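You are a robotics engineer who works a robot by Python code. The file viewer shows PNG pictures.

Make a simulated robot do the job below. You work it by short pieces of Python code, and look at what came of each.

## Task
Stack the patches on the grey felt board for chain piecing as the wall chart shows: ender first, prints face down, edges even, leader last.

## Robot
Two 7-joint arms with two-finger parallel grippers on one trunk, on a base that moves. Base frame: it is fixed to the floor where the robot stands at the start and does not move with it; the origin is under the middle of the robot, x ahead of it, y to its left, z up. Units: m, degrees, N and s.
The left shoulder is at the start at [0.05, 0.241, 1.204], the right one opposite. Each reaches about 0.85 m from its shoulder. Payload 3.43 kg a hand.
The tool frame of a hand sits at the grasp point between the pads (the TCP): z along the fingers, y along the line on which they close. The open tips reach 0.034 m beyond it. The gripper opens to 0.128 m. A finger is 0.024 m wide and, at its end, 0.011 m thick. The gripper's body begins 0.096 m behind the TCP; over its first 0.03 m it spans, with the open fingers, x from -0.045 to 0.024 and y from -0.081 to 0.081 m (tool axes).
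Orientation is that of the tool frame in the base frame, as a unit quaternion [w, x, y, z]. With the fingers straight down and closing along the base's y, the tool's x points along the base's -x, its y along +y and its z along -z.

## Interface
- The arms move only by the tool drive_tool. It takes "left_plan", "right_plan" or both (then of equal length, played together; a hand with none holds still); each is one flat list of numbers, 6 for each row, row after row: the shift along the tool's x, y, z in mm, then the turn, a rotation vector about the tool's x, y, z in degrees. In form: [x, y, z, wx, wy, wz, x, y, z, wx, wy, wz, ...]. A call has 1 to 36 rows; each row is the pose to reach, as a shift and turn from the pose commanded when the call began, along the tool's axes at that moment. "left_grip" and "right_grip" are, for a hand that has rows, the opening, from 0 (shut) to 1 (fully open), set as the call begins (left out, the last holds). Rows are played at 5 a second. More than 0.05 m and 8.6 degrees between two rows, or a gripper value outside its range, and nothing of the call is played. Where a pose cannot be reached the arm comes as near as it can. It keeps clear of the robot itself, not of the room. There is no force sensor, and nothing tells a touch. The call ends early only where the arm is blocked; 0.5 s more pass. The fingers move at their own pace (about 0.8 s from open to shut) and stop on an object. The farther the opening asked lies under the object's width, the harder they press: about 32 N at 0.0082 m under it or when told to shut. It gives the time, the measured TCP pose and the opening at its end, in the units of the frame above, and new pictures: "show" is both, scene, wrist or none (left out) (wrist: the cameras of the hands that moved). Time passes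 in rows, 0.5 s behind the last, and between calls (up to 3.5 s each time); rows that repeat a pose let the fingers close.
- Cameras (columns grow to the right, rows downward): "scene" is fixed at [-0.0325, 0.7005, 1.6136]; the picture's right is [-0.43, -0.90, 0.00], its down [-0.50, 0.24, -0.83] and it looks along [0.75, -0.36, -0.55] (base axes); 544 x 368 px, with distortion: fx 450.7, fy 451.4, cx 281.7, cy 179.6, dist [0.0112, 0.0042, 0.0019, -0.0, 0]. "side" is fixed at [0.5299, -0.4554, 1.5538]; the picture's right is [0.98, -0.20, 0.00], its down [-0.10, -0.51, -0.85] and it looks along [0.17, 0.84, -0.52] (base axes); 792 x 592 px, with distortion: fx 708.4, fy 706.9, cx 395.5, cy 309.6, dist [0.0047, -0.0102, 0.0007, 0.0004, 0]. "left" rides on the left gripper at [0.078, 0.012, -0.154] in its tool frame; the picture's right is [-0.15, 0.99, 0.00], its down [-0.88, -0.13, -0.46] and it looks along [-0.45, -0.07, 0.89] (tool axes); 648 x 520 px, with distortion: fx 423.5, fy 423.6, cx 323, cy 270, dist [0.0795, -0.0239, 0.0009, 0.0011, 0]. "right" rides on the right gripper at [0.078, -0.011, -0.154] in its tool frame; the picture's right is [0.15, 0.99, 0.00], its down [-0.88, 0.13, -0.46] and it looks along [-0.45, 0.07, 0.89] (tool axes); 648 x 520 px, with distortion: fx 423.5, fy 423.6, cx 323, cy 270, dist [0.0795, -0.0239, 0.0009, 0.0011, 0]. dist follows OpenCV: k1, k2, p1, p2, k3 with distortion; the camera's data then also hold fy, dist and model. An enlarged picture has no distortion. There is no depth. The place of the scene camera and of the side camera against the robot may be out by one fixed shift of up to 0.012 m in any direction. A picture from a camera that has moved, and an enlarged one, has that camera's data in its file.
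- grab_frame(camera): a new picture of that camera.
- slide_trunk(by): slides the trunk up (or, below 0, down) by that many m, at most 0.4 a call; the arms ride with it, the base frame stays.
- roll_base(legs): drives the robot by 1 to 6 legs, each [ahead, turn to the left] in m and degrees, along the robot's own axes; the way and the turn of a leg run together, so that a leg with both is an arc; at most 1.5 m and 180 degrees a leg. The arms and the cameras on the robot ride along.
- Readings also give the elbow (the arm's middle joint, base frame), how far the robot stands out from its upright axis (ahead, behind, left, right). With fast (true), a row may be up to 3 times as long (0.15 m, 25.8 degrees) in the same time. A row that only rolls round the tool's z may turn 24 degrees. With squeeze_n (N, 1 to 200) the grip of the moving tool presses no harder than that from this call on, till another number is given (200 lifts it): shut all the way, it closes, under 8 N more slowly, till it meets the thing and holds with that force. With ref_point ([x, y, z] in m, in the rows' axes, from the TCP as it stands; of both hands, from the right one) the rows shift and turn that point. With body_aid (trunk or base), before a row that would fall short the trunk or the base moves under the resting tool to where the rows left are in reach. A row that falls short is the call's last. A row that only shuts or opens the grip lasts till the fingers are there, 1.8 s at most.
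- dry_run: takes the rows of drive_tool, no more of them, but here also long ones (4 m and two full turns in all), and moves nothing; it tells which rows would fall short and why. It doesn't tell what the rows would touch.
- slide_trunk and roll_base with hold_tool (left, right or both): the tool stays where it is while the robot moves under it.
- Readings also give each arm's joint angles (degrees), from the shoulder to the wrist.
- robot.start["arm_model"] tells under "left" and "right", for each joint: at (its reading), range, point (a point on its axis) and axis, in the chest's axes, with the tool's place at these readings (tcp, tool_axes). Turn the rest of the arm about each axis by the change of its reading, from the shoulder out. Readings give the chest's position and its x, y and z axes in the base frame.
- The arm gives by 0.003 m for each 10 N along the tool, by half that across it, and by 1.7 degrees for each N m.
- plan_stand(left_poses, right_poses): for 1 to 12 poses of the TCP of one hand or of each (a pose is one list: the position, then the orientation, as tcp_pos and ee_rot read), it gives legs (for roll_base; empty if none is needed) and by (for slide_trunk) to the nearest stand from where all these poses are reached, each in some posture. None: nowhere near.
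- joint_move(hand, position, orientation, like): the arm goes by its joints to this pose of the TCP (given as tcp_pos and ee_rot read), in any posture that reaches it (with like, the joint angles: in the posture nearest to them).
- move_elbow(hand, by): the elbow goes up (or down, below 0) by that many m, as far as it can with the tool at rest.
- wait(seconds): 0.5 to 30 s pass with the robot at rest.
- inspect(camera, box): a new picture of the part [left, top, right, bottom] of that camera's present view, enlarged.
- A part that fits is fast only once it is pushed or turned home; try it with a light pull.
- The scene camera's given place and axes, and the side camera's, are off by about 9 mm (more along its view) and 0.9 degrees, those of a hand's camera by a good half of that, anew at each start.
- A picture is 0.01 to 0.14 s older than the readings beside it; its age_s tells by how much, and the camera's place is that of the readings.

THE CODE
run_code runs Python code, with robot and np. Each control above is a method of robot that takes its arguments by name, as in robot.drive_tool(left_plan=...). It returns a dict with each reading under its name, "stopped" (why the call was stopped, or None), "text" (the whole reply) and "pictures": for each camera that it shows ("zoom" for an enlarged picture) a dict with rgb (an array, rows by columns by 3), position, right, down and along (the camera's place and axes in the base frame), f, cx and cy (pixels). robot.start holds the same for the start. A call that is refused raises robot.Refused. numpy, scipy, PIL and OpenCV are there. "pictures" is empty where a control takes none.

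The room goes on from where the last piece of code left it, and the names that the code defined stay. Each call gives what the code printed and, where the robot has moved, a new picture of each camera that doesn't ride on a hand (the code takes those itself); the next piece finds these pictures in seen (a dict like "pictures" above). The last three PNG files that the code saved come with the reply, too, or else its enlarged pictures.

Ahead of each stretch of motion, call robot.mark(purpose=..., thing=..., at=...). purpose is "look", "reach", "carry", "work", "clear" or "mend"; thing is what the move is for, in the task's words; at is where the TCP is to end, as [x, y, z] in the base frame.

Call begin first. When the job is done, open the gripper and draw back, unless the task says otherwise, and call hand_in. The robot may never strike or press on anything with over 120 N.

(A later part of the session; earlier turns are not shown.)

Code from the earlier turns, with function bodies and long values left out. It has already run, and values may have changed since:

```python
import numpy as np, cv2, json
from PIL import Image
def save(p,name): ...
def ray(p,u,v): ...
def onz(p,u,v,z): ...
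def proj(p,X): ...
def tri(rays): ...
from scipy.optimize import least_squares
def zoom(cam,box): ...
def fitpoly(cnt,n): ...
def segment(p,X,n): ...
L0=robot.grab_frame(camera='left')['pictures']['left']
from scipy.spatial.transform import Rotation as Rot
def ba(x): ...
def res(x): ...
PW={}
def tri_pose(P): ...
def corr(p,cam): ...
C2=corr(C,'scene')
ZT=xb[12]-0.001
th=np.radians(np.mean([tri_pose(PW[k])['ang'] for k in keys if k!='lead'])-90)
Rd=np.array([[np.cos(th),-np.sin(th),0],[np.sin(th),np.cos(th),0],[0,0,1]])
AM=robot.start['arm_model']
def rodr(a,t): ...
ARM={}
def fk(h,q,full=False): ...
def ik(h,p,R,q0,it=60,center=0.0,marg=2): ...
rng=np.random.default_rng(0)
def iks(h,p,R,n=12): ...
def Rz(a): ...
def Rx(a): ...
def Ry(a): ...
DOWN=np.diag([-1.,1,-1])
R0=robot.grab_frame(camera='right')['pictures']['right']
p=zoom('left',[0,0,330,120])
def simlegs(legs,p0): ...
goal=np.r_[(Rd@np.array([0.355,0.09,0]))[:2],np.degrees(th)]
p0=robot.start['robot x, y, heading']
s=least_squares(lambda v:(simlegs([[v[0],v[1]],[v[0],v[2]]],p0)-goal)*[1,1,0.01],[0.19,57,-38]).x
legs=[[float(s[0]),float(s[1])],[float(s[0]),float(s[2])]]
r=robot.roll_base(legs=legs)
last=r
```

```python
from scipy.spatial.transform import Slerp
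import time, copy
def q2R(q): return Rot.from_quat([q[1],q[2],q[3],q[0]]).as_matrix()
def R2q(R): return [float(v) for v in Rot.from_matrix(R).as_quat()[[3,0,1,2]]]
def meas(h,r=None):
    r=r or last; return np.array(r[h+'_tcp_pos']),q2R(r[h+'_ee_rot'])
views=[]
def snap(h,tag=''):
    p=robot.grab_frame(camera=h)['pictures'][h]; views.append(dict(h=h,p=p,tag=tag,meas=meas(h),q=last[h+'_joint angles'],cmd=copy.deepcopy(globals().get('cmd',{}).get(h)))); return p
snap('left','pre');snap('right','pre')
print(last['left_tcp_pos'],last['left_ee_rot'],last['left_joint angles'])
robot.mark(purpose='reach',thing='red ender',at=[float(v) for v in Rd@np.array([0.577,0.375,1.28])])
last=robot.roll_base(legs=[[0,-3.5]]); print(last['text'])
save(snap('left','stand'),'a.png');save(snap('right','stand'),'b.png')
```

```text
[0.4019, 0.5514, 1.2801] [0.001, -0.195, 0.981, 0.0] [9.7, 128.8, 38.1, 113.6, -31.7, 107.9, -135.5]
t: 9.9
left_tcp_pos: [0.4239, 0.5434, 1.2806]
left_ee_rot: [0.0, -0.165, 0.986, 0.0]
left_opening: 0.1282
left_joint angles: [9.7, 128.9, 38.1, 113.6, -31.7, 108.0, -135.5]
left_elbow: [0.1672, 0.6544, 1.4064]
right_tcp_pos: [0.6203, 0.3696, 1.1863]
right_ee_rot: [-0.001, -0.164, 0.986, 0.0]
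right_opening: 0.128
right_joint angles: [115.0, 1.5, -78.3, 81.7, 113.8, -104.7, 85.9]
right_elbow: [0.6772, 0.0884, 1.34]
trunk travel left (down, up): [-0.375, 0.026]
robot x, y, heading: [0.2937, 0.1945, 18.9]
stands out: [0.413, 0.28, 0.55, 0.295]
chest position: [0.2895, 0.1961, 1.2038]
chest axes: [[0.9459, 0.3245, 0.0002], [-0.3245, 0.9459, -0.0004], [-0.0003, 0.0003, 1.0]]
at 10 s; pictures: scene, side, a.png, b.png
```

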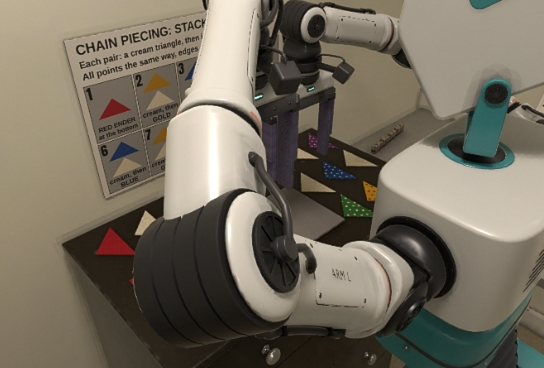

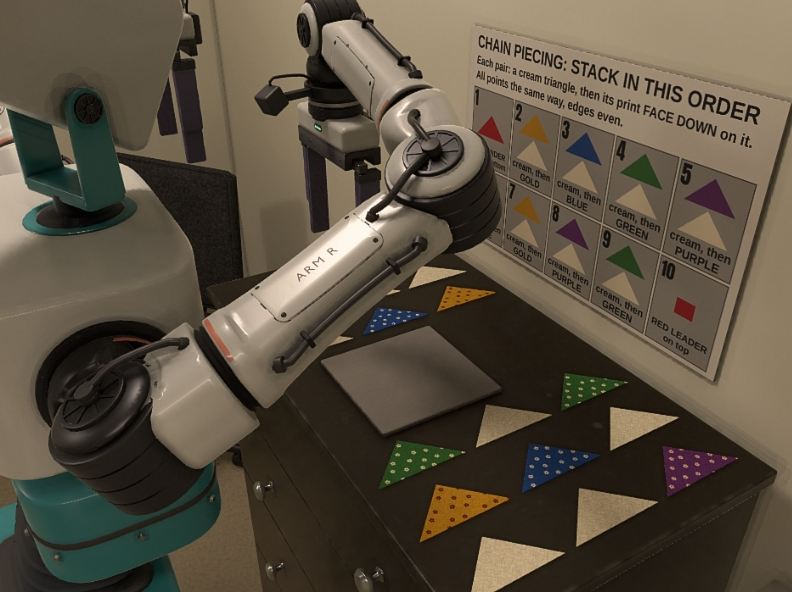

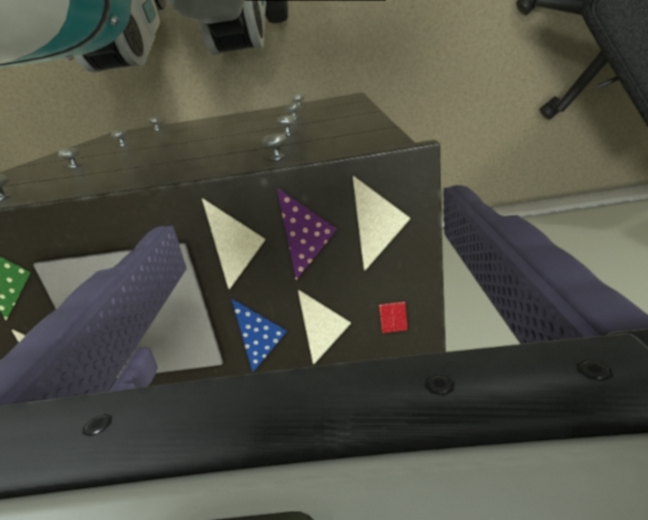

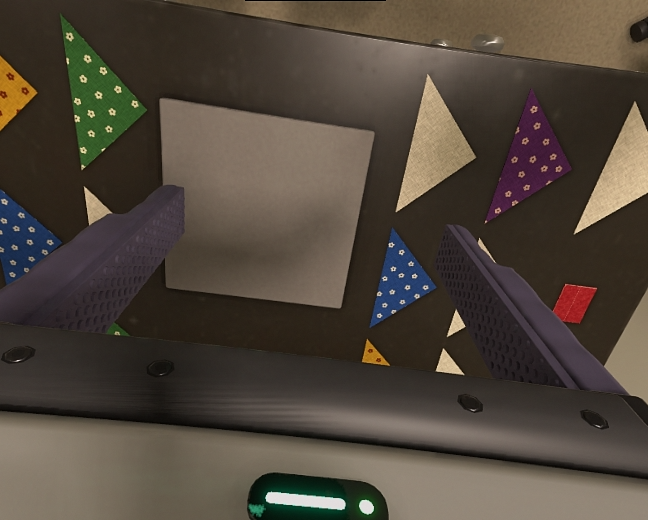

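```python
def camR(p): return Rot.from_matrix(np.array([p['right'],p['down'],p['along']]).T).as_matrix()
for v in views:
    p=v['p']; t,R=v['meas']
    print(v['h'],(R.T@(p['position']-t)).round(4),Rot.from_matrix(R.T@camR(p)).as_rotvec(degrees=True).round(2))
def edgefit(p,P3,rad=8,mask=None,inside=None,minc=12):
    """edge points (px) for every side of the polygon P3 (world) in picture p"""
    im=cv2.GaussianBlur(p['rgb'].astype(np.float32),(0,0),0.8); H,W=im.shape[:2]; n=len(P3); out=[]
    c=proj(p,P3.mean(0))[0]
    for i in range(n):
        s=np.linspace(0.08,0.92,40)[:,None]; X=P3[i]*(1-s)+P3[(i+1)%n]*s; uv=proj(p,X)
        e=uv[-1]-uv[0]; e/=np.linalg.norm(e); nn=np.array([-e[1],e[0]]); 
        if nn@(uv.mean(0)-c)<0: nn=-nn
        d=np.arange(-rad,rad+.01,0.25); G=(uv[:,None]+d[None,:,None]*nn).astype(np.float32)
        pr=cv2.remap(im,G[...,0],G[...,1],cv2.INTER_CUBIC)
        g=np.linalg.norm(pr[:,4:]-pr[:,:-4],axis=2); j=g.argmax(1); pts=[]
        for k in range(len(uv)):
            if g[k,j[k]]<minc*0.5 or j[k]<2 or j[k]>g.shape[1]-3: continue
            if G[k].min()<1 or G[k,:,0].max()>W-2 or G[k,:,1].max()>H-2: continue
            w=np.clip(g[k]-0.6*g[k,j[k]],0,None)*(abs(np.arange(g.shape[1])-j[k])<10)
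            q=uv[k]+nn*((w*d[2:-2]).sum()/w.sum())
            if mask is not None and mask(q): continue
            pts.append(q)
        out.append(np.array(pts).reshape(-1,2))
    return out
def overlay(p,polys,name,sc=2):
    im=cv2.resize(p['rgb'].astype(np.uint8),None,fx=sc,fy=sc,interpolation=cv2.INTER_CUBIC)
    for P in polys:
        P=np.asarray(P); Q=np.concatenate([np.linspace(P[i],P[(i+1)%len(P)],8) for i in range(len(P))])
        if ((Q-p['position'])@p['along']).min()<0.02: continue
        uv=(proj(p,Q)+0.5)*sc-0.5
        if np.abs(uv).max()>3000: continue
        cv2.polylines(im,[(uv*16).astype(np.int32)],True,(0,255,255),1,cv2.LINE_AA,4)
    Image.fromarray(im).save(name)
overlay(views[2]['p'],PW.values(),'a.png');overlay(views[3]['p'],PW.values(),'b.png')
Pd,Rm=meas('left'); tgt=Rd@np.array([0.9735,0.429,ZT+0.034+0.06])
rv=Rot.from_matrix(Rm.T@Rd@DOWN).as_rotvec(degrees=True)
print(robot.dry_run(left_plan=[*(Rm.T@(tgt-Pd)*1000),*rv,*(Rm.T@(tgt-[0,0,0.06]-Pd)*1000),*rv])['text'])
```

```text
left [ 0.0768  0.0121 -0.1534] [-19.88 -23.03  96.55]
right [ 0.0775 -0.0123 -0.1544] [-22.19 -19.09  80.04]
left [ 0.0774  0.0135 -0.1528] [-20.09 -23.3   96.43]
right [ 0.0773 -0.0118 -0.153 ] [-22.44 -19.38  79.86]
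left hand would fall short: row 1, 2 (row 1: joint 1, 2 at its end (1 is at the shoulder); short by 0.045 m and 0.0 degrees; another posture of the arm reaches the last pose; with body_aid the robot looks for a place from which the rows are in reach)
at 10 s; pictures: scene, side, a.png, b.png
```

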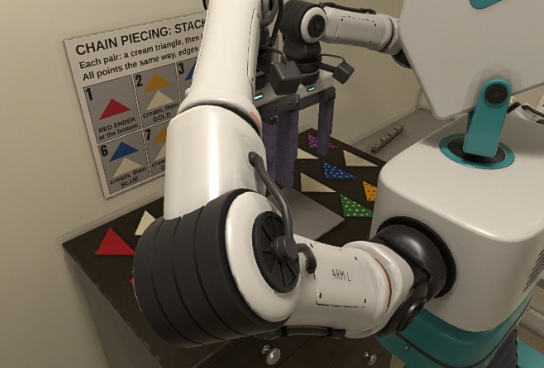

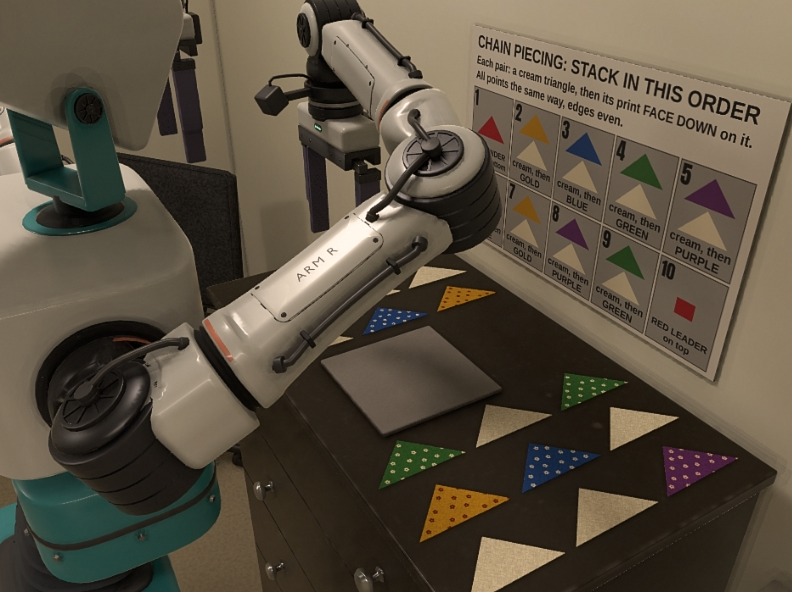

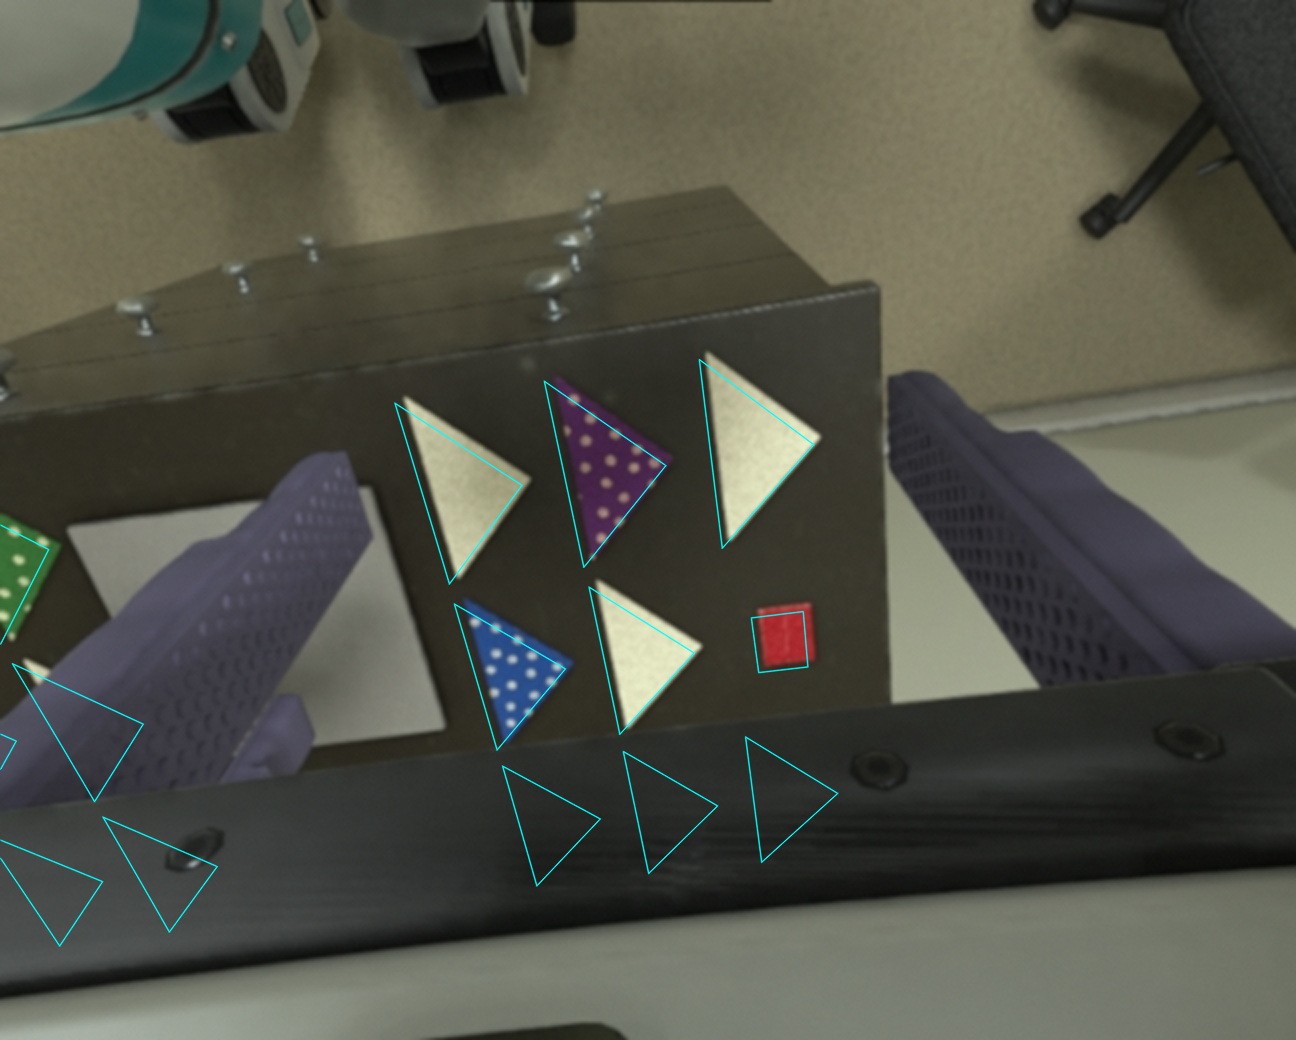

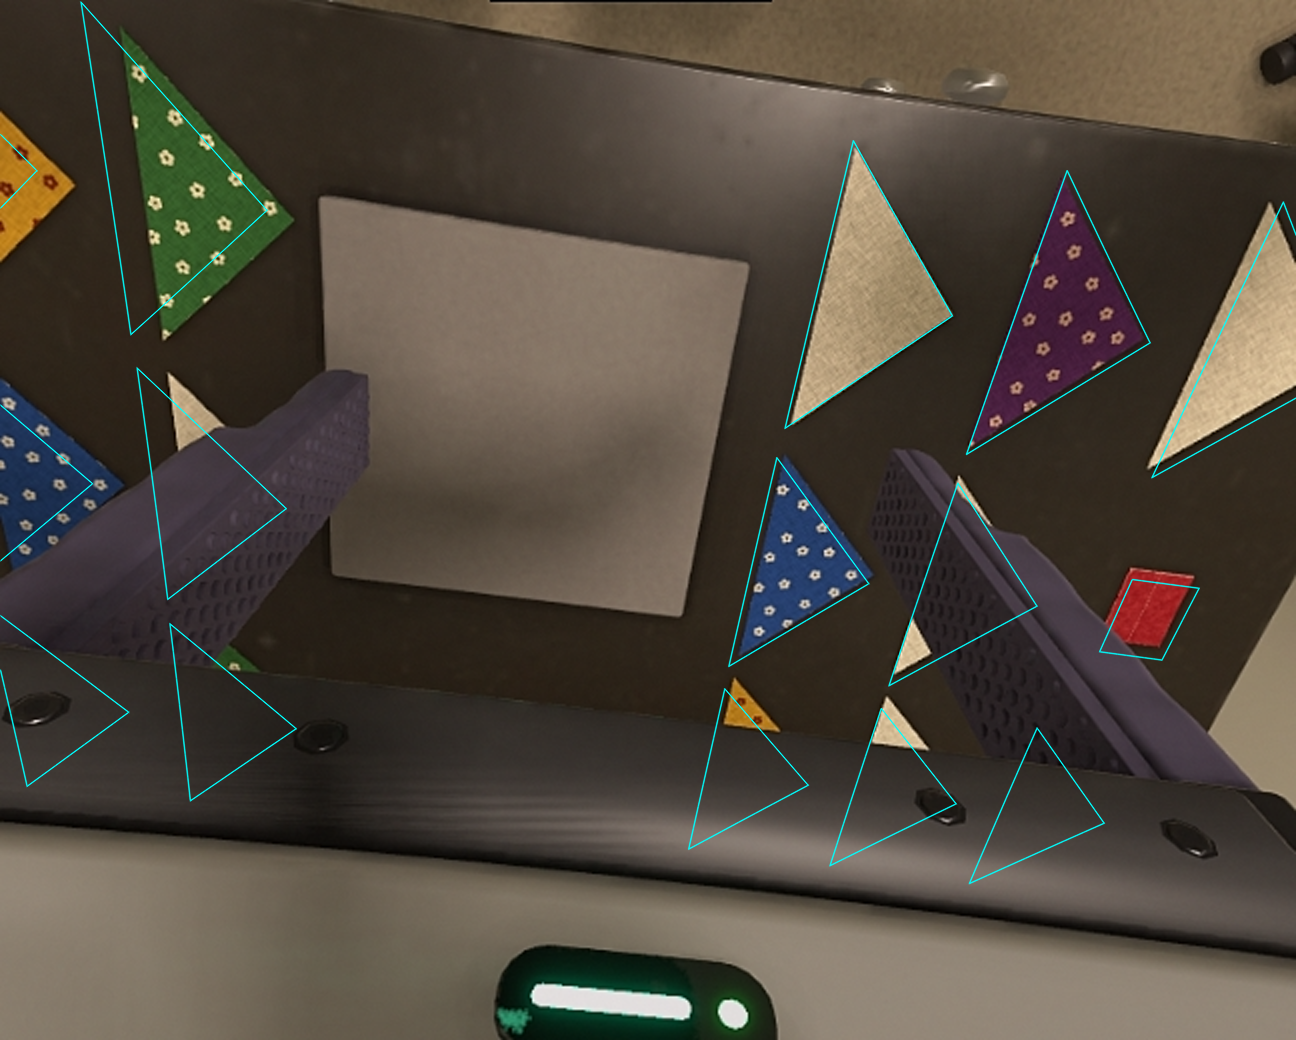

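```python
for v in views: print(v['h'],v['p']['position'],v['p']['right'],v['p']['along'])
CH=np.array([0.2897,0.1960,1.2038]); RCH=Rz(18.93)
def D2C(p,R): return RCH.T@(Rd@np.array(p)-CH), RCH.T@Rd@R
def follow(h,q,poses,n=8):
    qs=[]
    for (p0,R0_),(p1,R1) in zip(poses[:-1],poses[1:]):
        rv=Rot.from_matrix(R0_.T@R1).as_rotvec(); worst=0
        for s in np.linspace(0,1,n+1)[1:]:
            q,e=ik(h,*D2C(np.array(p0)*(1-s)+np.array(p1)*s,R0_@Rot.from_rotvec(rv*s).as_matrix()),q,it=30,center=0.1); worst=max(worst,e)
        qs.append(q); print('  ',h,np.round(p1,3),q.round(),round(worst,4))
    return qs
zg=ZT+0.034
for h,sg,q0 in (('left',1,[93,23,-93,28,93,-91,5]),('right',-1,[93,23,-93,28,93,-91,5])):
    pf=[0.973,0.09+sg*0.33,zg]; q,e=ik(h,*D2C(pf,DOWN),q0); print(h,q.round(),e)
    Rh=Rx(-sg*90)@DOWN; print(Rh[:,2].round(2))
    follow(h,q,[(pf,DOWN),([0.776,0.09,zg],DOWN),([0.695,0.09+sg*0.16,zg],DOWN),([0.695,0.09+sg*0.33,zg],DOWN),([0.75,0.09,1.12],Rh),([0.75,0.09,1.12],Rh@Rz(90)),([0.75,0.09,1.12],Rh),([0.75,0.09,1.12],Rh@Rz(-90))])
```

```text
left [0.326  0.5331 1.4333] [-0.2408  0.9705  0.0005] [ 0.4401  0.1097 -0.8912]
right [0.5427 0.3482 1.3398] [-0.5111  0.8595  0.0003] [ 0.3901  0.2322 -0.891 ]
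left [0.3463 0.531  1.4334] [-0.1825  0.9832  0.    ] [ 0.449   0.0834 -0.8897]
right [0.5513 0.3335 1.3394] [-0.4597  0.8881  0.0001] [ 0.4051  0.2097 -0.8898]
left [ 93.  27. -93.  37.  93. -91.  10.] 5.606837386499681e-05
[ 0. -1. -0.]
   left [0.776 0.09  0.987] [ 99.  12. -98.  91.  99. -84.  78.] 0.0
   left [0.695 0.25  0.987] [ 103.   46. -100.  125.   97.  -84.   78.] 0.0
   left [0.695 0.42  0.987] [100.  77. -97. 124.  93. -91.  48.] 0.0
   left [0.75 0.09 1.12] [ 44.  46. -48. 113. 135. -41.  24.] 0.0
   left [0.75 0.09 1.12] [ 26.  24. -19. 113. 107. -64. -49.] 0.0
   left [0.75 0.09 1.12] [ 27.  27. -22. 113. 109. -61.  40.] 0.0
   left [0.75 0.09 1.12] [ 29.  30. -25. 113. 112. -58. 128.] 0.0
right [ 93.  26. -93.  36.  93. -91.  10.] 3.902957333629586e-05
[ 0.  1. -0.]
   right [0.776 0.09  0.987] [ 99.  12. -98.  91.  99. -84.  77.] 0.0
   right [ 0.695 -0.07   0.987] [ 103.   45. -100.  125.   97.  -84.   78.] 0.0
   right [ 0.695 -0.24   0.987] [100.  76. -97. 124.  93. -91.  48.] 0.0
   right [0.75 0.09 1.12] [ 44.  46. -48. 112. 134. -41.  24.] 0.0
   right [0.75 0.09 1.12] [ 35.  38. -35. 112. 121. -50. 123.] 0.0
   right [0.75 0.09 1.12] [ 26.  22. -18. 112. 105. -67.  42.] 0.0
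   right [0.75 0.09 1.12] [ 24.  18. -14. 112. 102. -71. -47.] 0.0
at 10 s; pictures: none, as the robot has not moved
```

```python
def C2D(p): return Rd.T@(RCH@p+CH)
q0=np.array(last['left_joint angles'])
for tg in ([0.80,0.43,1.13],[0.90,0.43,1.10],[0.96,0.43,1.06]):
  for seed in ([93,27,-93,37,93,-91,10],[93,40,-93,80,-87,91,-150]):
    q1,e=ik('left',*D2C(tg,DOWN),seed); print(tg,q1.round(),e)
    for s in np.linspace(0,1,7)[1:-1]:
        p,R,P,A=fk('left',q0*(1-s)+q1*s,True); print('    tip',C2D(p+R[:,2]*0.034).round(3),'wrist',C2D(P[5]).round(2),'elb',C2D(P[3]).round(2))
```

```text
[0.8, 0.43, 1.13] [ 110.   58.  -88.   92.  102. -109.   36.] 5.843775414557666e-07
    tip [0.646 0.273 1.359] wrist [0.57 0.49 1.5 ] elb [0.34 0.61 1.34]
    tip [0.732 0.364 1.541] wrist [0.59 0.57 1.45] elb [0.35 0.63 1.28]
    tip [0.855 0.549 1.542] wrist [0.64 0.6  1.39] elb [0.39 0.64 1.22]
    tip [0.972 0.587 1.357] wrist [0.7  0.58 1.36] elb [0.45 0.64 1.2 ]
    tip [0.954 0.484 1.163] wrist [0.76 0.51 1.35] elb [0.51 0.62 1.22]
[0.8, 0.43, 1.13] [ 109.   58.  -87.   92.  -79.  109. -144.] 2.666604127375751e-05
    tip [0.6   0.441 1.236] wrist [0.57 0.49 1.5 ] elb [0.34 0.61 1.34]
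    tip [0.627 0.481 1.199] wrist [0.59 0.57 1.45] elb [0.35 0.63 1.28]
    tip [0.667 0.486 1.152] wrist [0.64 0.6  1.39] elb [0.39 0.64 1.22]
    tip [0.714 0.463 1.113] wrist [0.7  0.58 1.36] elb [0.45 0.64 1.2 ]
    tip [0.759 0.436 1.092] wrist [0.76 0.51 1.35] elb [0.51 0.62 1.22]
[0.9, 0.43, 1.1] [ 105.   42.  -91.   64.   96. -103.   23.] 8.861066584615005e-05
    tip [0.665 0.296 1.377] wrist [0.58 0.52 1.5 ] elb [0.35 0.61 1.33]
    tip [0.769 0.436 1.548] wrist [0.61 0.62 1.43] elb [0.37 0.64 1.26]
    tip [0.912 0.639 1.499] wrist [0.68 0.65 1.35] elb [0.43 0.64 1.2 ]
    tip [1.043 0.652 1.283] wrist [0.78 0.61 1.31] elb [0.5  0.62 1.18]
    tip [1.035 0.518 1.101] wrist [0.86 0.53 1.3 ] elb [0.57 0.58 1.21]
[0.9, 0.43, 1.1] [ 105.   42.  -90.   64.  -84.  103. -157.] 2.2012630960270954e-05
    tip [0.62  0.449 1.244] wrist [0.58 0.52 1.5 ] elb [0.35 0.61 1.33]
    tip [0.667 0.5   1.2  ] wrist [0.61 0.62 1.43] elb [0.37 0.64 1.26]
    tip [0.728 0.503 1.136] wrist [0.68 0.65 1.36] elb [0.43 0.64 1.2 ]
    tip [0.791 0.467 1.08 ] wrist [0.78 0.61 1.31] elb [0.5  0.62 1.18]
    tip [0.847 0.431 1.051] wrist [0.85 0.53 1.3 ] elb [0.57 0.58 1.21]
[0.96, 0.43, 1.06] [100.  29. -92.  40.  94. -98.  11.] 1.0389855284926354e-05
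    tip [0.679 0.318 1.391] wrist [0.59 0.55 1.5 ] elb [0.36 0.62 1.32]
    tip [0.8   0.502 1.542] wrist [0.63 0.67 1.41] elb [0.39 0.64 1.24]
    tip [0.956 0.716 1.436] wrist [0.72 0.7  1.3 ] elb [0.45 0.63 1.18]
    tip [1.085 0.7   1.186] wrist [0.83 0.64 1.24] elb [0.54 0.6  1.16]
    tip [1.075 0.543 1.022] wrist [0.91 0.54 1.24] elb [0.62 0.54 1.19]
[0.96, 0.43, 1.06] [ 100.   29.  -92.   40.  -87.   98. -169.] 1.0360301492350195e-05
    tip [0.637 0.457 1.25 ] wrist [0.59 0.55 1.5 ] elb [0.36 0.62 1.32]
    tip [0.7   0.518 1.196] wrist [0.63 0.67 1.41] elb [0.39 0.64 1.24]
    tip [0.775 0.518 1.11 ] wrist [0.72 0.7  1.31] elb [0.45 0.63 1.18]
    tip [0.845 0.468 1.033] wrist [0.83 0.64 1.24] elb [0.54 0.6  1.16]
    tip [0.902 0.424 0.994] wrist [0.91 0.54 1.24] elb [0.62 0.54 1.19]
at 10 s; pictures: none, as the robot has not moved
```

```python
def W(p): return Rd@np.array(p,float)
def mark(pu,th_,p): robot.mark(purpose=pu,thing=th_,at=[round(float(v),4) for v in W(p)])
def state(r=None):
    r=r or last
    for h in('left','right'):
        p,R=meas(h,r); s=f"{h} D{(Rd.T@p).round(4)} open {r[h+'_opening']} q{r[h+'_joint angles']}"
        if h in cmd: s+=f" err{((Rd.T@p-cmd[h][0])*1000).round(1)} {Rot.from_matrix(Rd.T@R@cmd[h][1].T).as_rotvec(degrees=True).round(2)}"
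        print(s)
    print('t',r['t'],'chest',r['chest position'],'stopped',r['stopped'])
cmd={}
mark('reach','red ender',[0.9735,0.429,ZT+0.034])
tg=np.array([0.91,0.425,1.10])
last=robot.joint_move(hand='left',position=[float(v) for v in W(tg)],orientation=R2q(Rd@DOWN),like=[105,42,-90,64,-84,103,-157])
cmd['left']=(tg,DOWN.copy()); state()
p=snap('left','hover'); overlay(p,PW.values(),'a.png')
```

```text
left D[0.9109 0.4244 1.1003] open 0.1282 q[103.1, 40.3, -88.1, 61.3, -85.9, 104.0, -158.2] err[ 0.9 -0.6  0.3] [-0.21  0.15  0.02]
right D[0.7075 0.1459 1.1858] open 0.128 q[114.8, 1.5, -78.4, 81.9, 113.6, -104.5, 86.0]
t 14.1 chest [0.2914, 0.1967, 1.2045] stopped None
at 14 s; pictures: scene, side, a.png
```

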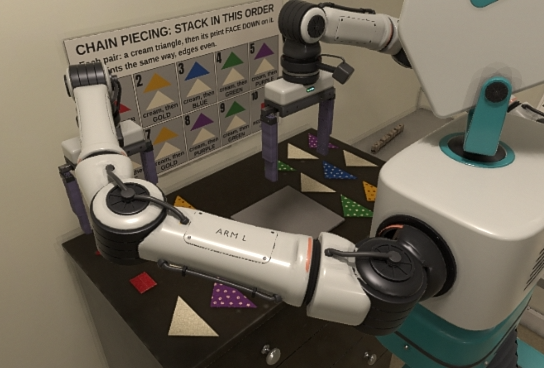

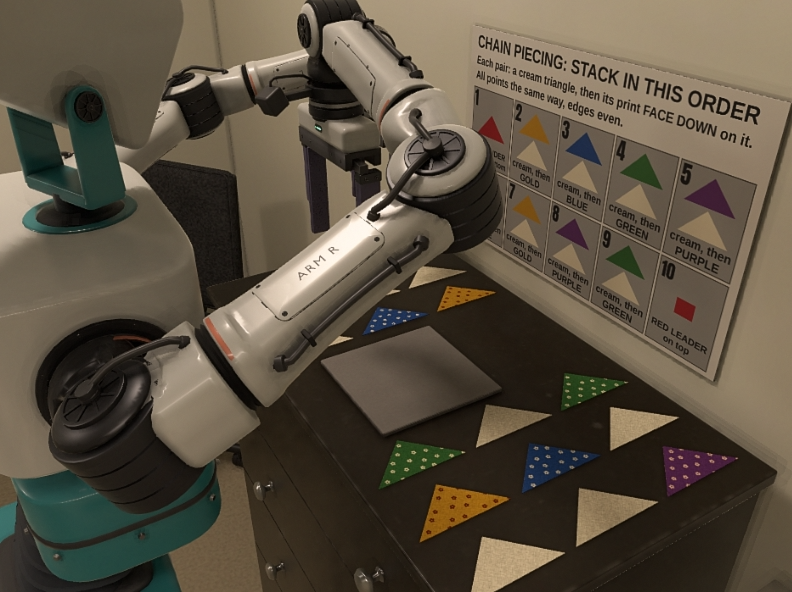

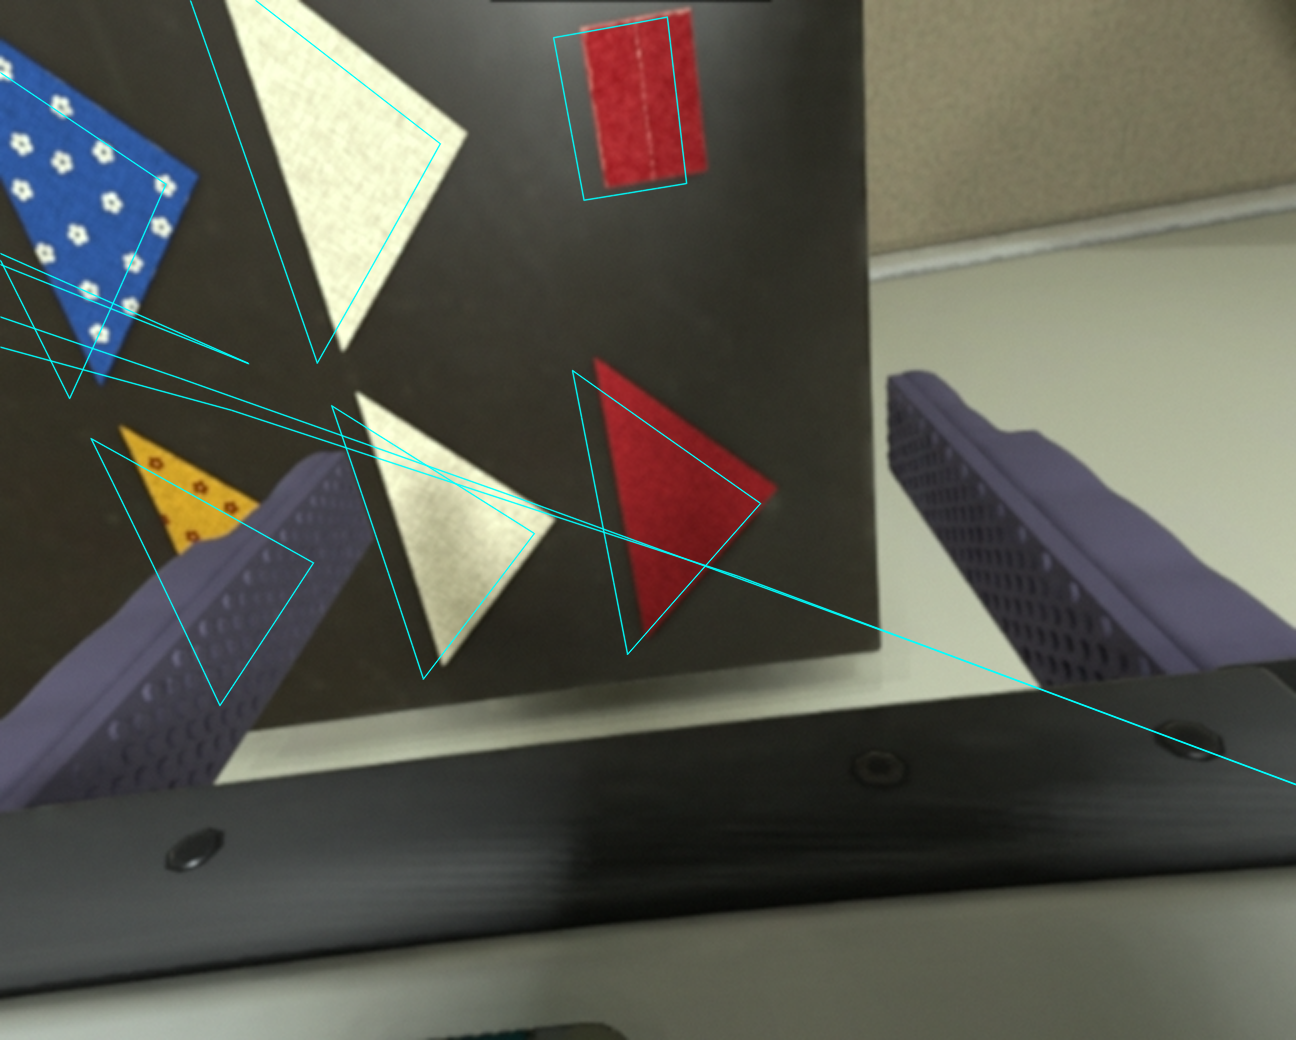

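```python
# nominal mounts from the start pictures and the arm model
MT={}
for h,p in(('left',L0),('right',R0)):
    MT[h]=[np.array([0.078,0.012 if h=='left' else -0.011,-0.154]),ARM[h]['R'].T@camR(p)]
    print(h,MT[h][1].T.round(4))
def intool(p,h,mt=None):
    t,R=mt or MT[h]; q=dict(p); q['position']=t; q['right'],q['down'],q['along']=R.T; return q
def fingerpolys(o,w=0.012):
    return [np.array([[w,s*o/2,0.034],[-w,s*o/2,0.034],[-w,s*o/2,-0.04],[w,s*o/2,-0.04]]) for s in(-1,1)]+[np.array([[w,s*o/2,0.034],[w,s*(o/2+.011),0.034],[w,s*(o/2+.011),0.0],[w,s*o/2,0.0]]) for s in(-1,1)]
FZ={}
def cat(ims,name,ax=1):
    Image.fromarray(np.concatenate([np.asarray(i) for i in ims],ax).astype(np.uint8)).save(name)
for h,bs,n in(('left',([90,200,215,300],[425,165,550,265]),'a.png'),('right',([90,165,215,265],[415,205,540,305]),'b.png')):
    ims=[]
    for i,b in enumerate(bs):
        p=zoom(h,b); FZ[h,i]=p; q=intool(p,h); q['rgb']=np.clip(p['rgb']*1.6,0,255)
        overlay(q,fingerpolys(0.128),'t.png',1); ims.append(Image.open('t.png').copy())
    cat(ims,n)
import os; os.remove('t.png')
```

```text
left [[-0.1468  0.9892  0.0001]
 [-0.8808 -0.1307 -0.4552]
 [-0.4502 -0.0669  0.8904]]
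right [[ 0.1481  0.989  -0.0007]
 [-0.8805  0.1315 -0.4554]
 [-0.4503  0.068   0.8903]]
at 14 s; pictures: a.png, b.png
```

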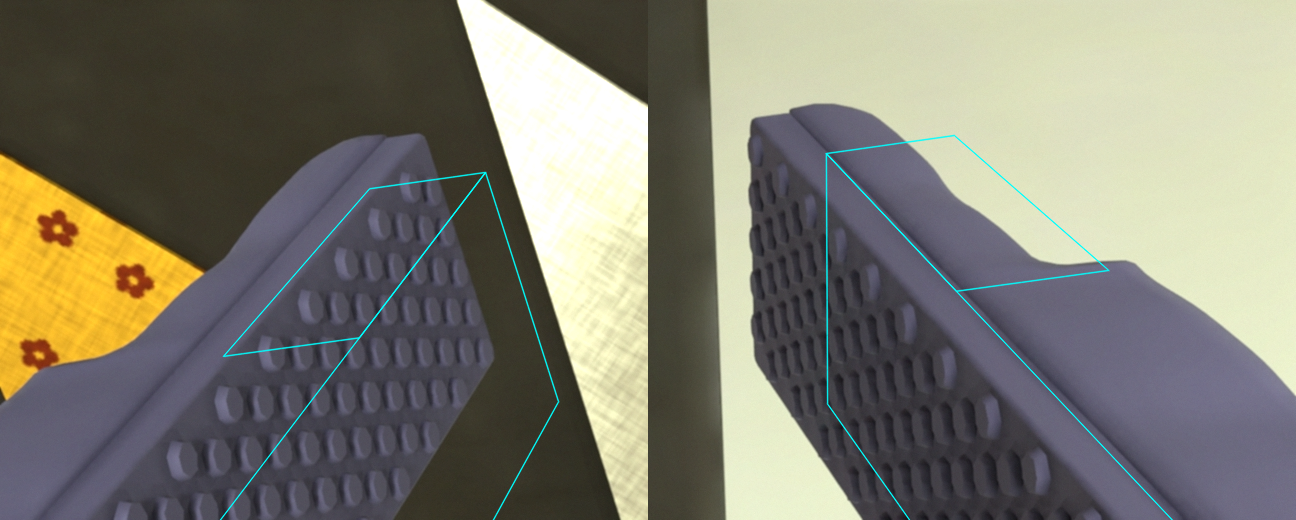

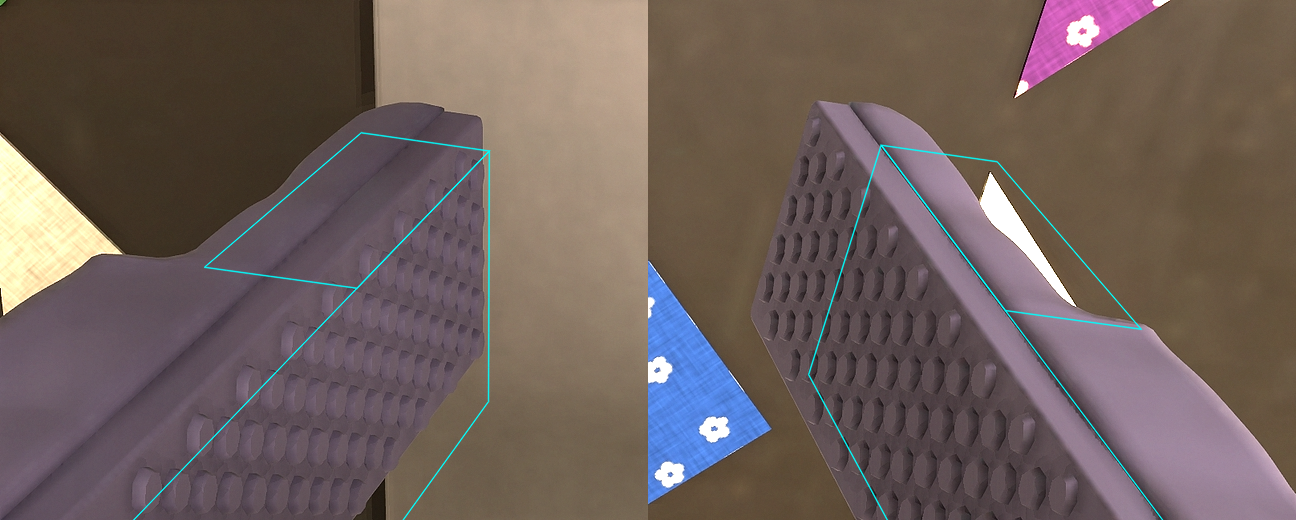

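```python
HYP=0.1235;HT=HYP/2
GRID={'red':(2,3),'c1':(2,2),'goldL':(2,1),'c2':(1,2),'blueL':(1,1),'c3':(0,3),'purpL':(0,2),'c4':(0,1),
'greenF':(2,-1),'c6':(2,-2),'purpR':(2,-3),'c5':(1,-1),'blueR':(1,-2),'c7':(1,-3),'greenN':(0,-1),'goldR':(0,-2),'c8':(0,-3)}
TRI=np.array([[-HT,-HT/2,0],[HT,-HT/2,0],[0,HT/2,0]])   # about the middle of the height
def gridpos(k):
    i,j=GRID[k]; return np.array([(i-1)*0.139,np.sign(j)*(0.149+(abs(j)-1)*0.0893),0])
G0=np.array([0.8337,0.0912+HT/6,0.9536])
print(max(np.abs(PW[k].mean(0)@Rd-(G0+gridpos(k)+TRI.mean(0))).max() for k in GRID))
def gridtri(k,g,pad=0):  # g: x,y,z,yaw,scale  -> world
    return (Rd@(g[:3]+((gridpos(k)+TRI)*g[4])@Rz(g[3]).T).T).T
def occl(p,h,o,mt=None):
    q=intool(p,h,mt); m=np.zeros(p['rgb'].shape[:2],np.uint8)
    def fill(P):
        uv=proj({k:v for k,v in q.items() if k!='dist'},np.array(P)); 
        if 'dist' in q:
            c=np.array([q['cx'],q['cy']]); r2=np.clip((((uv-c)/q['f'])**2).sum(1),0,1.0)[:,None]; uv=c+(uv-c)*(1+0.0795*r2-0.0239*r2**2)
        cv2.fillConvexPoly(m,cv2.convexHull(np.clip(uv,-8000,8000).astype(np.int32)),1)
    for s in(-1,1):
        for (z0,t0),(z1,t1) in(((0.0355,0.012),(0.0,0.015)),((0.002,0.02),(-0.08,0.03))):
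            fill([[x,s*(o/2+y),z] for x in(-.0135,.0135) for z,t in((z0,t0),(z1,t1)) for y in(-0.001,t)])
    fill([[x,y,z] for x in(-.045,.0265) for y in(-.081,.081) for z in(-.094,-.10)])
    return m
def setcam(p,t,R):
    q=dict(p); q['position']=np.array(t); q['right'],q['down'],q['along']=np.array(R).T; return q
def toolfrom(p,h):
    R=camR(p)@MT[h][1].T; return p['position']-R@MT[h][0],R
def linres(p,P3,pts):
    out=[]
    K=np.array([[p['f'],0,p['cx']],[0,p.get('fy',p['f']),p['cy']],[0,0,1]]); Rc=np.array([p['right'],p['down'],p['along']])
    X=(P3-p['position'])@Rc.T
    for i,q in enumerate(pts):
        if len(q)==0: continue
        n=np.cross(X[i],X[(i+1)%len(X)]); n/=np.linalg.norm(n[:2])
        u=cv2.undistortPoints(q.reshape(-1,1,2).astype(float),K,np.array(p.get('dist',np.zeros(5)),float))[:,0]
        out.append((u@n[:2]+n[2])*423.5)
    return np.concatenate(out) if out else np.zeros(0)
def visible(p,P):
    X=(P-p['position']); z=X@p['along']
    return z.min()>0.03 and (np.abs(X@p['right']/z)<1.1).all() and (np.abs(X@p['down']/z)<1.0).all()
def pnp(p,h,o,polys,mt=None,rads=(22,10,4,3)):
    m=cv2.dilate(occl(p,h,o,mt),np.ones((15,15))); q=p; R_=camR(p); x=np.zeros(6)
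    for rad in rads:
        E=[(P,edgefit(q,P,rad,mask=lambda u:m[int(u[1]),int(u[0])])) for P in polys if visible(q,P)]
        f=lambda x:setcam(p,p['position']+x[:3],Rot.from_rotvec(x[3:]).as_matrix()@R_)
        s=least_squares(lambda x:np.r_[np.concatenate([linres(f(x),P,e) for P,e in E]),x[:3]/0.02,x[3:]/0.03],x,loss='cauchy',f_scale=max(0.5,rad/6),x_scale=0.001); x=s.x; q=f(x)
    return q,E,np.median(np.abs(s.fun)),len(s.fun)
g0=np.r_[G0,0,1]
for v in views:
    q,E,e,n=pnp(v['p'],v['h'],0.128,[gridtri(k,g0) for k in GRID]); v['pnp']=q
    v['E']=[(k,edgefit(q,gridtri(k,g0),3,mask=(lambda m:lambda u:m[int(u[1]),int(u[0])])(cv2.dilate(occl(q,v['h'],0.128),np.ones((15,15)))))) for k in GRID if visible(q,gridtri(k,g0))]
    print(v['h'],v['tag'],(Rd.T@(q['position']-v['p']['position'])*1000).round(1),(Rd.T@Rot.from_matrix(camR(q)@camR(v['p']).T).as_rotvec(degrees=True)).round(2),round(e,2),n)
overlay(views[3]['pnp'],[gridtri(k,g0) for k in GRID if visible(views[3]['pnp'],gridtri(k,g0))],'b.png')
overlay(views[4]['pnp'],[gridtri(k,g0) for k in GRID if visible(views[4]['pnp'],gridtri(k,g0))],'a.png')
```

```text
0.0008162689370680987
left pre [ 7.2 -3.1  6. ] [-0.22  0.37 -0.12] 0.3 555
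right pre [-3.  -4.9 14. ] [ 0.02 -0.1  -0.36] 0.1 734
left stand [ 5.8 -1.9  3.9] [-0.28  0.37 -0.3 ] 0.32 627
right stand [-3.3 -5.3 14.5] [ 0.04  0.02 -0.46] 0.1 696
left hover [  3.3 -10.1   8. ] [ 0.42  0.37 -0.11] 0.23 453
at 14 s; pictures: b.png, a.png
```

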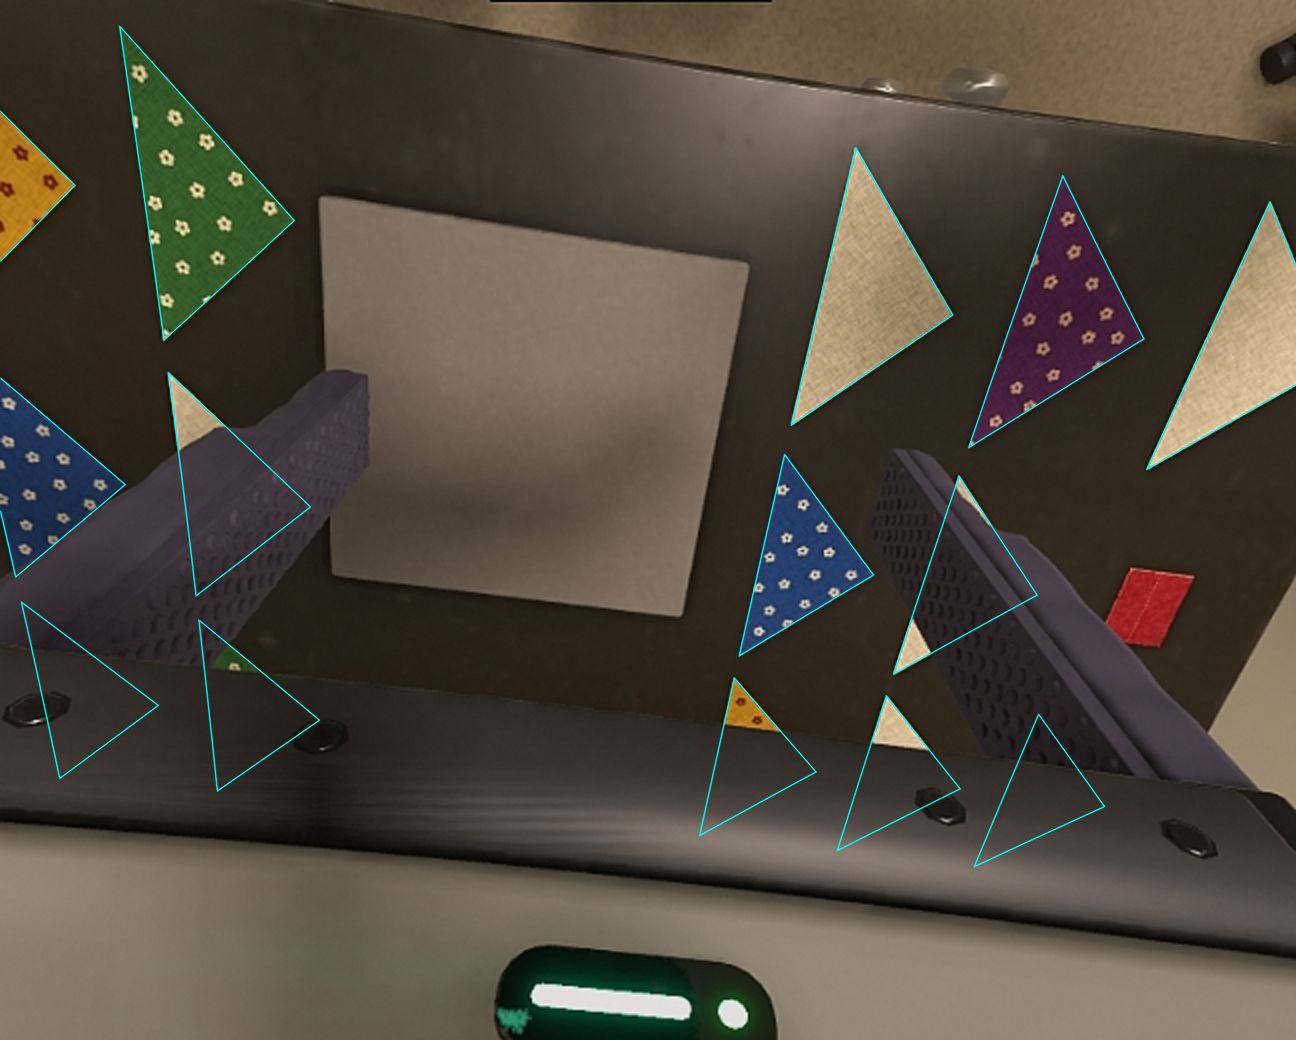

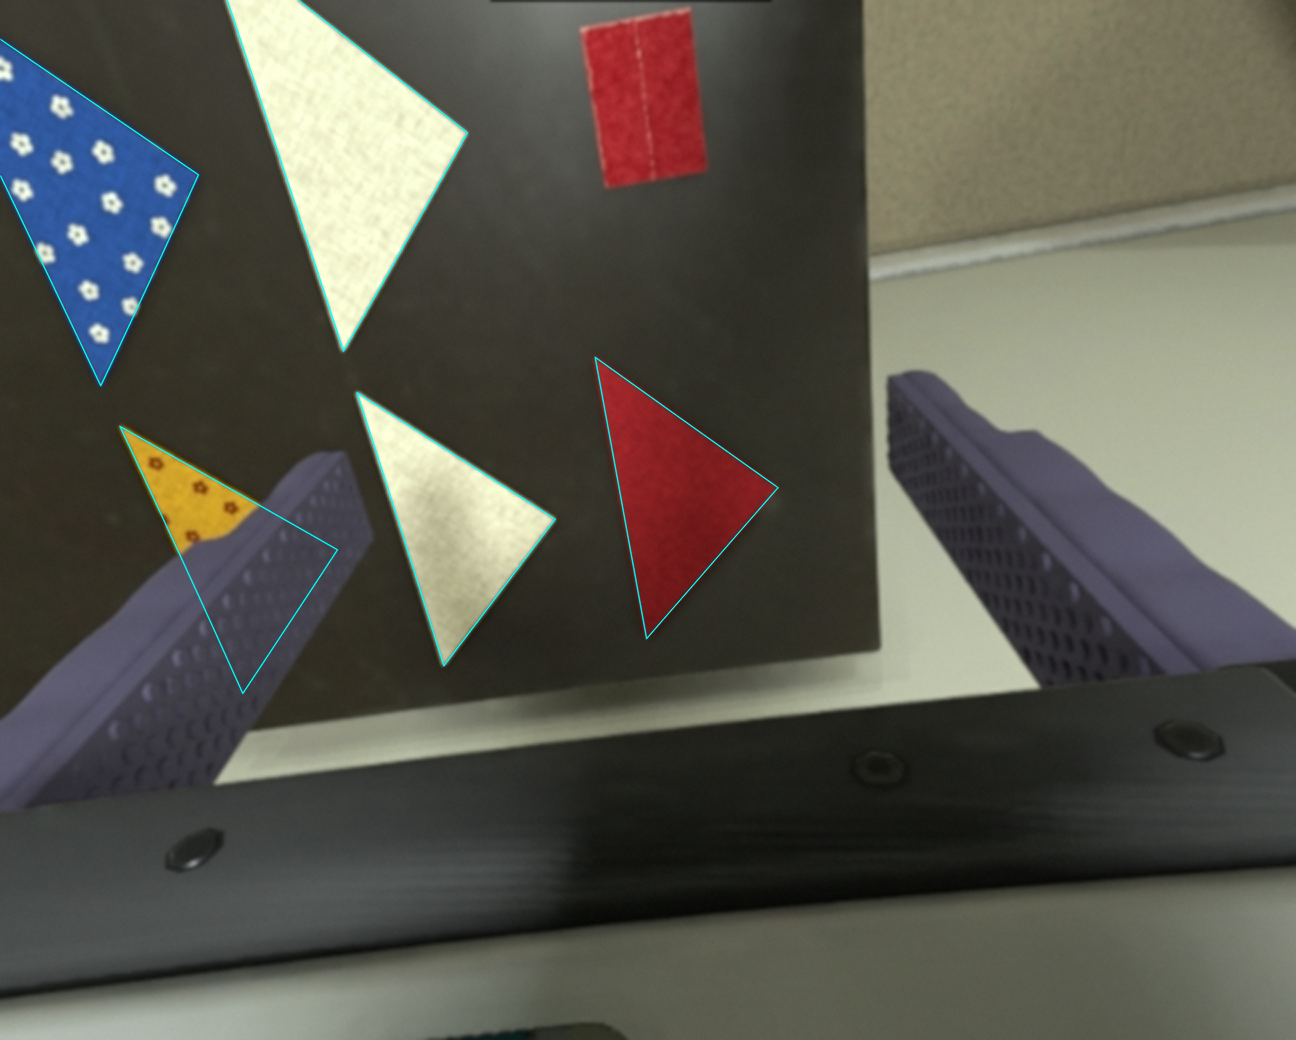

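```python
FO={('left',0):dict(s=-1,cp=(424,134),cm=(494,357),lm=(388,520)),('left',1):dict(s=1,cp=(104,119),cm=(107,358),lm=(225,520)),
    ('right',0):dict(s=-1,cp=(482,117),cm=(483,354),lm=(357,520)),('right',1):dict(s=1,cp=(169,101),cm=(103,316),lm=(212,520))}
def unpack(x):
    g=x[:5]; mt={h:[MT[h][0]+x[5+6*i:8+6*i],Rot.from_rotvec(x[8+6*i:11+6*i]).as_matrix()@MT[h][1]] for i,h in enumerate(('left','right'))}
    return g,mt,x[17:22],x[22:].reshape(-1,6)
def camof(v,mt,d):
    t,R=toolfrom(v['p'],v['h']); t=t+d[:3]; R=Rot.from_rotvec(d[3:]).as_matrix()@R; m=mt[v['h']]
    return setcam(v['p'],t+R@m[0],R@m[1])
def bares(x,V):
    g,mt,(w,b,bl,br,zt),D=unpack(x); out=[]
    for v,d in zip(V,D):
        q=camof(v,mt,d)
        for k,e in v['E']:
            P=gridtri(k,g); r_=linres(q,P,e)
            if len(r_)==0: continue
            bias=(bl if v['h']=='left' else br)*(k[0]=='c')
            out.append((r_-bias)/0.8)
        out.append(d[:3]/0.0006); out.append(d[3:]/0.0012)
    for (h,i),f in FO.items():
        q=intool(FZ[h,i],h,mt[h]); y=f['s']*(0.064+b)
        out.append((proj(q,[[w,y,zt],[-w,y,zt]])-[f['cp'],f['cm']]).ravel()/2.5)
        a,c=proj(q,[[-w,y,zt],[-w,y,-0.02]]); e=(c-a)/np.linalg.norm(c-a); u=np.array(f['lm'])-a; out.append([(e[0]*u[1]-e[1]*u[0])/4])
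    out+= [x[5:8]/0.004,x[11:14]/0.004,x[8:11]/0.006,x[14:17]/0.006,[(w-0.0115)/0.001,(b-0.0005)/0.0006,(zt-0.034)/0.0004,(g[4]-1)/0.008]]
    return np.concatenate(out)
def runba(V,x0=None):
    x=np.r_[g0,np.zeros(12),0.0115,0.0005,0,0,0.034,np.zeros(6*len(V))]
    if x0 is not None: x[:22]=x0[:22]
    s=least_squares(bares,x,args=(V,),x_scale='jac'); s=least_squares(bares,s.x,args=(V,),loss='soft_l1',f_scale=1.5,x_scale='jac')
    sd=np.sqrt(np.diag(np.linalg.inv(s.jac.T@s.jac))); x=s.x
    print('grid',x[:5].round(4),sd[:5].round(4)); print('L',(x[5:8]*1e3).round(1),np.degrees(x[8:11]).round(2),(sd[5:8]*1e3).round(1)); print('R',(x[11:14]*1e3).round(1),np.degrees(x[14:17]).round(2),(sd[11:14]*1e3).round(1)); print(x[17:22].round(4))
    print((x[22:].reshape(-1,6)*[1e3,1e3,1e3,57,57,57]).round(2)); print(s.fun[-36:-16].round(1))
    return x
XB=runba(views); g1,MC,_,_=unpack(XB)
```

```text
grid [0.8385 0.1113 0.9453 0.3371 1.0084] [0.0009 0.0005 0.002  0.072  0.0018]
L [-5.1  5.  -2.2] [-0.11  0.3  -0.18] [0.8 0.3 2.1]
R [-0.2  3.3 -9.3] [-0.05 -0.03  0.09] [0.9 0.3 2.1]
[ 0.0115 -0.0002  0.4726  0.0951  0.0341]
[[ 0.68  0.03  0.31  0.   -0.13  0.04]
 [-0.16  0.59 -0.    0.   -0.05  0.07]
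 [-0.46 -0.08 -0.25 -0.04  0.04 -0.05]
 [-0.85 -0.18  0.24 -0.02  0.04 -0.02]
 [ 0.92 -0.28 -0.3   0.02  0.04  0.03]]
[-0.6 -0.3  0.1 -0.5  0.4  0.4 -0.7  0.9  0.6 -1.3  0.4  0.4  0.  -1.3 -0.6 -0.5  0.7  0.4  0.3 -0.5]
at 14 s; pictures: none, as the robot has not moved
```

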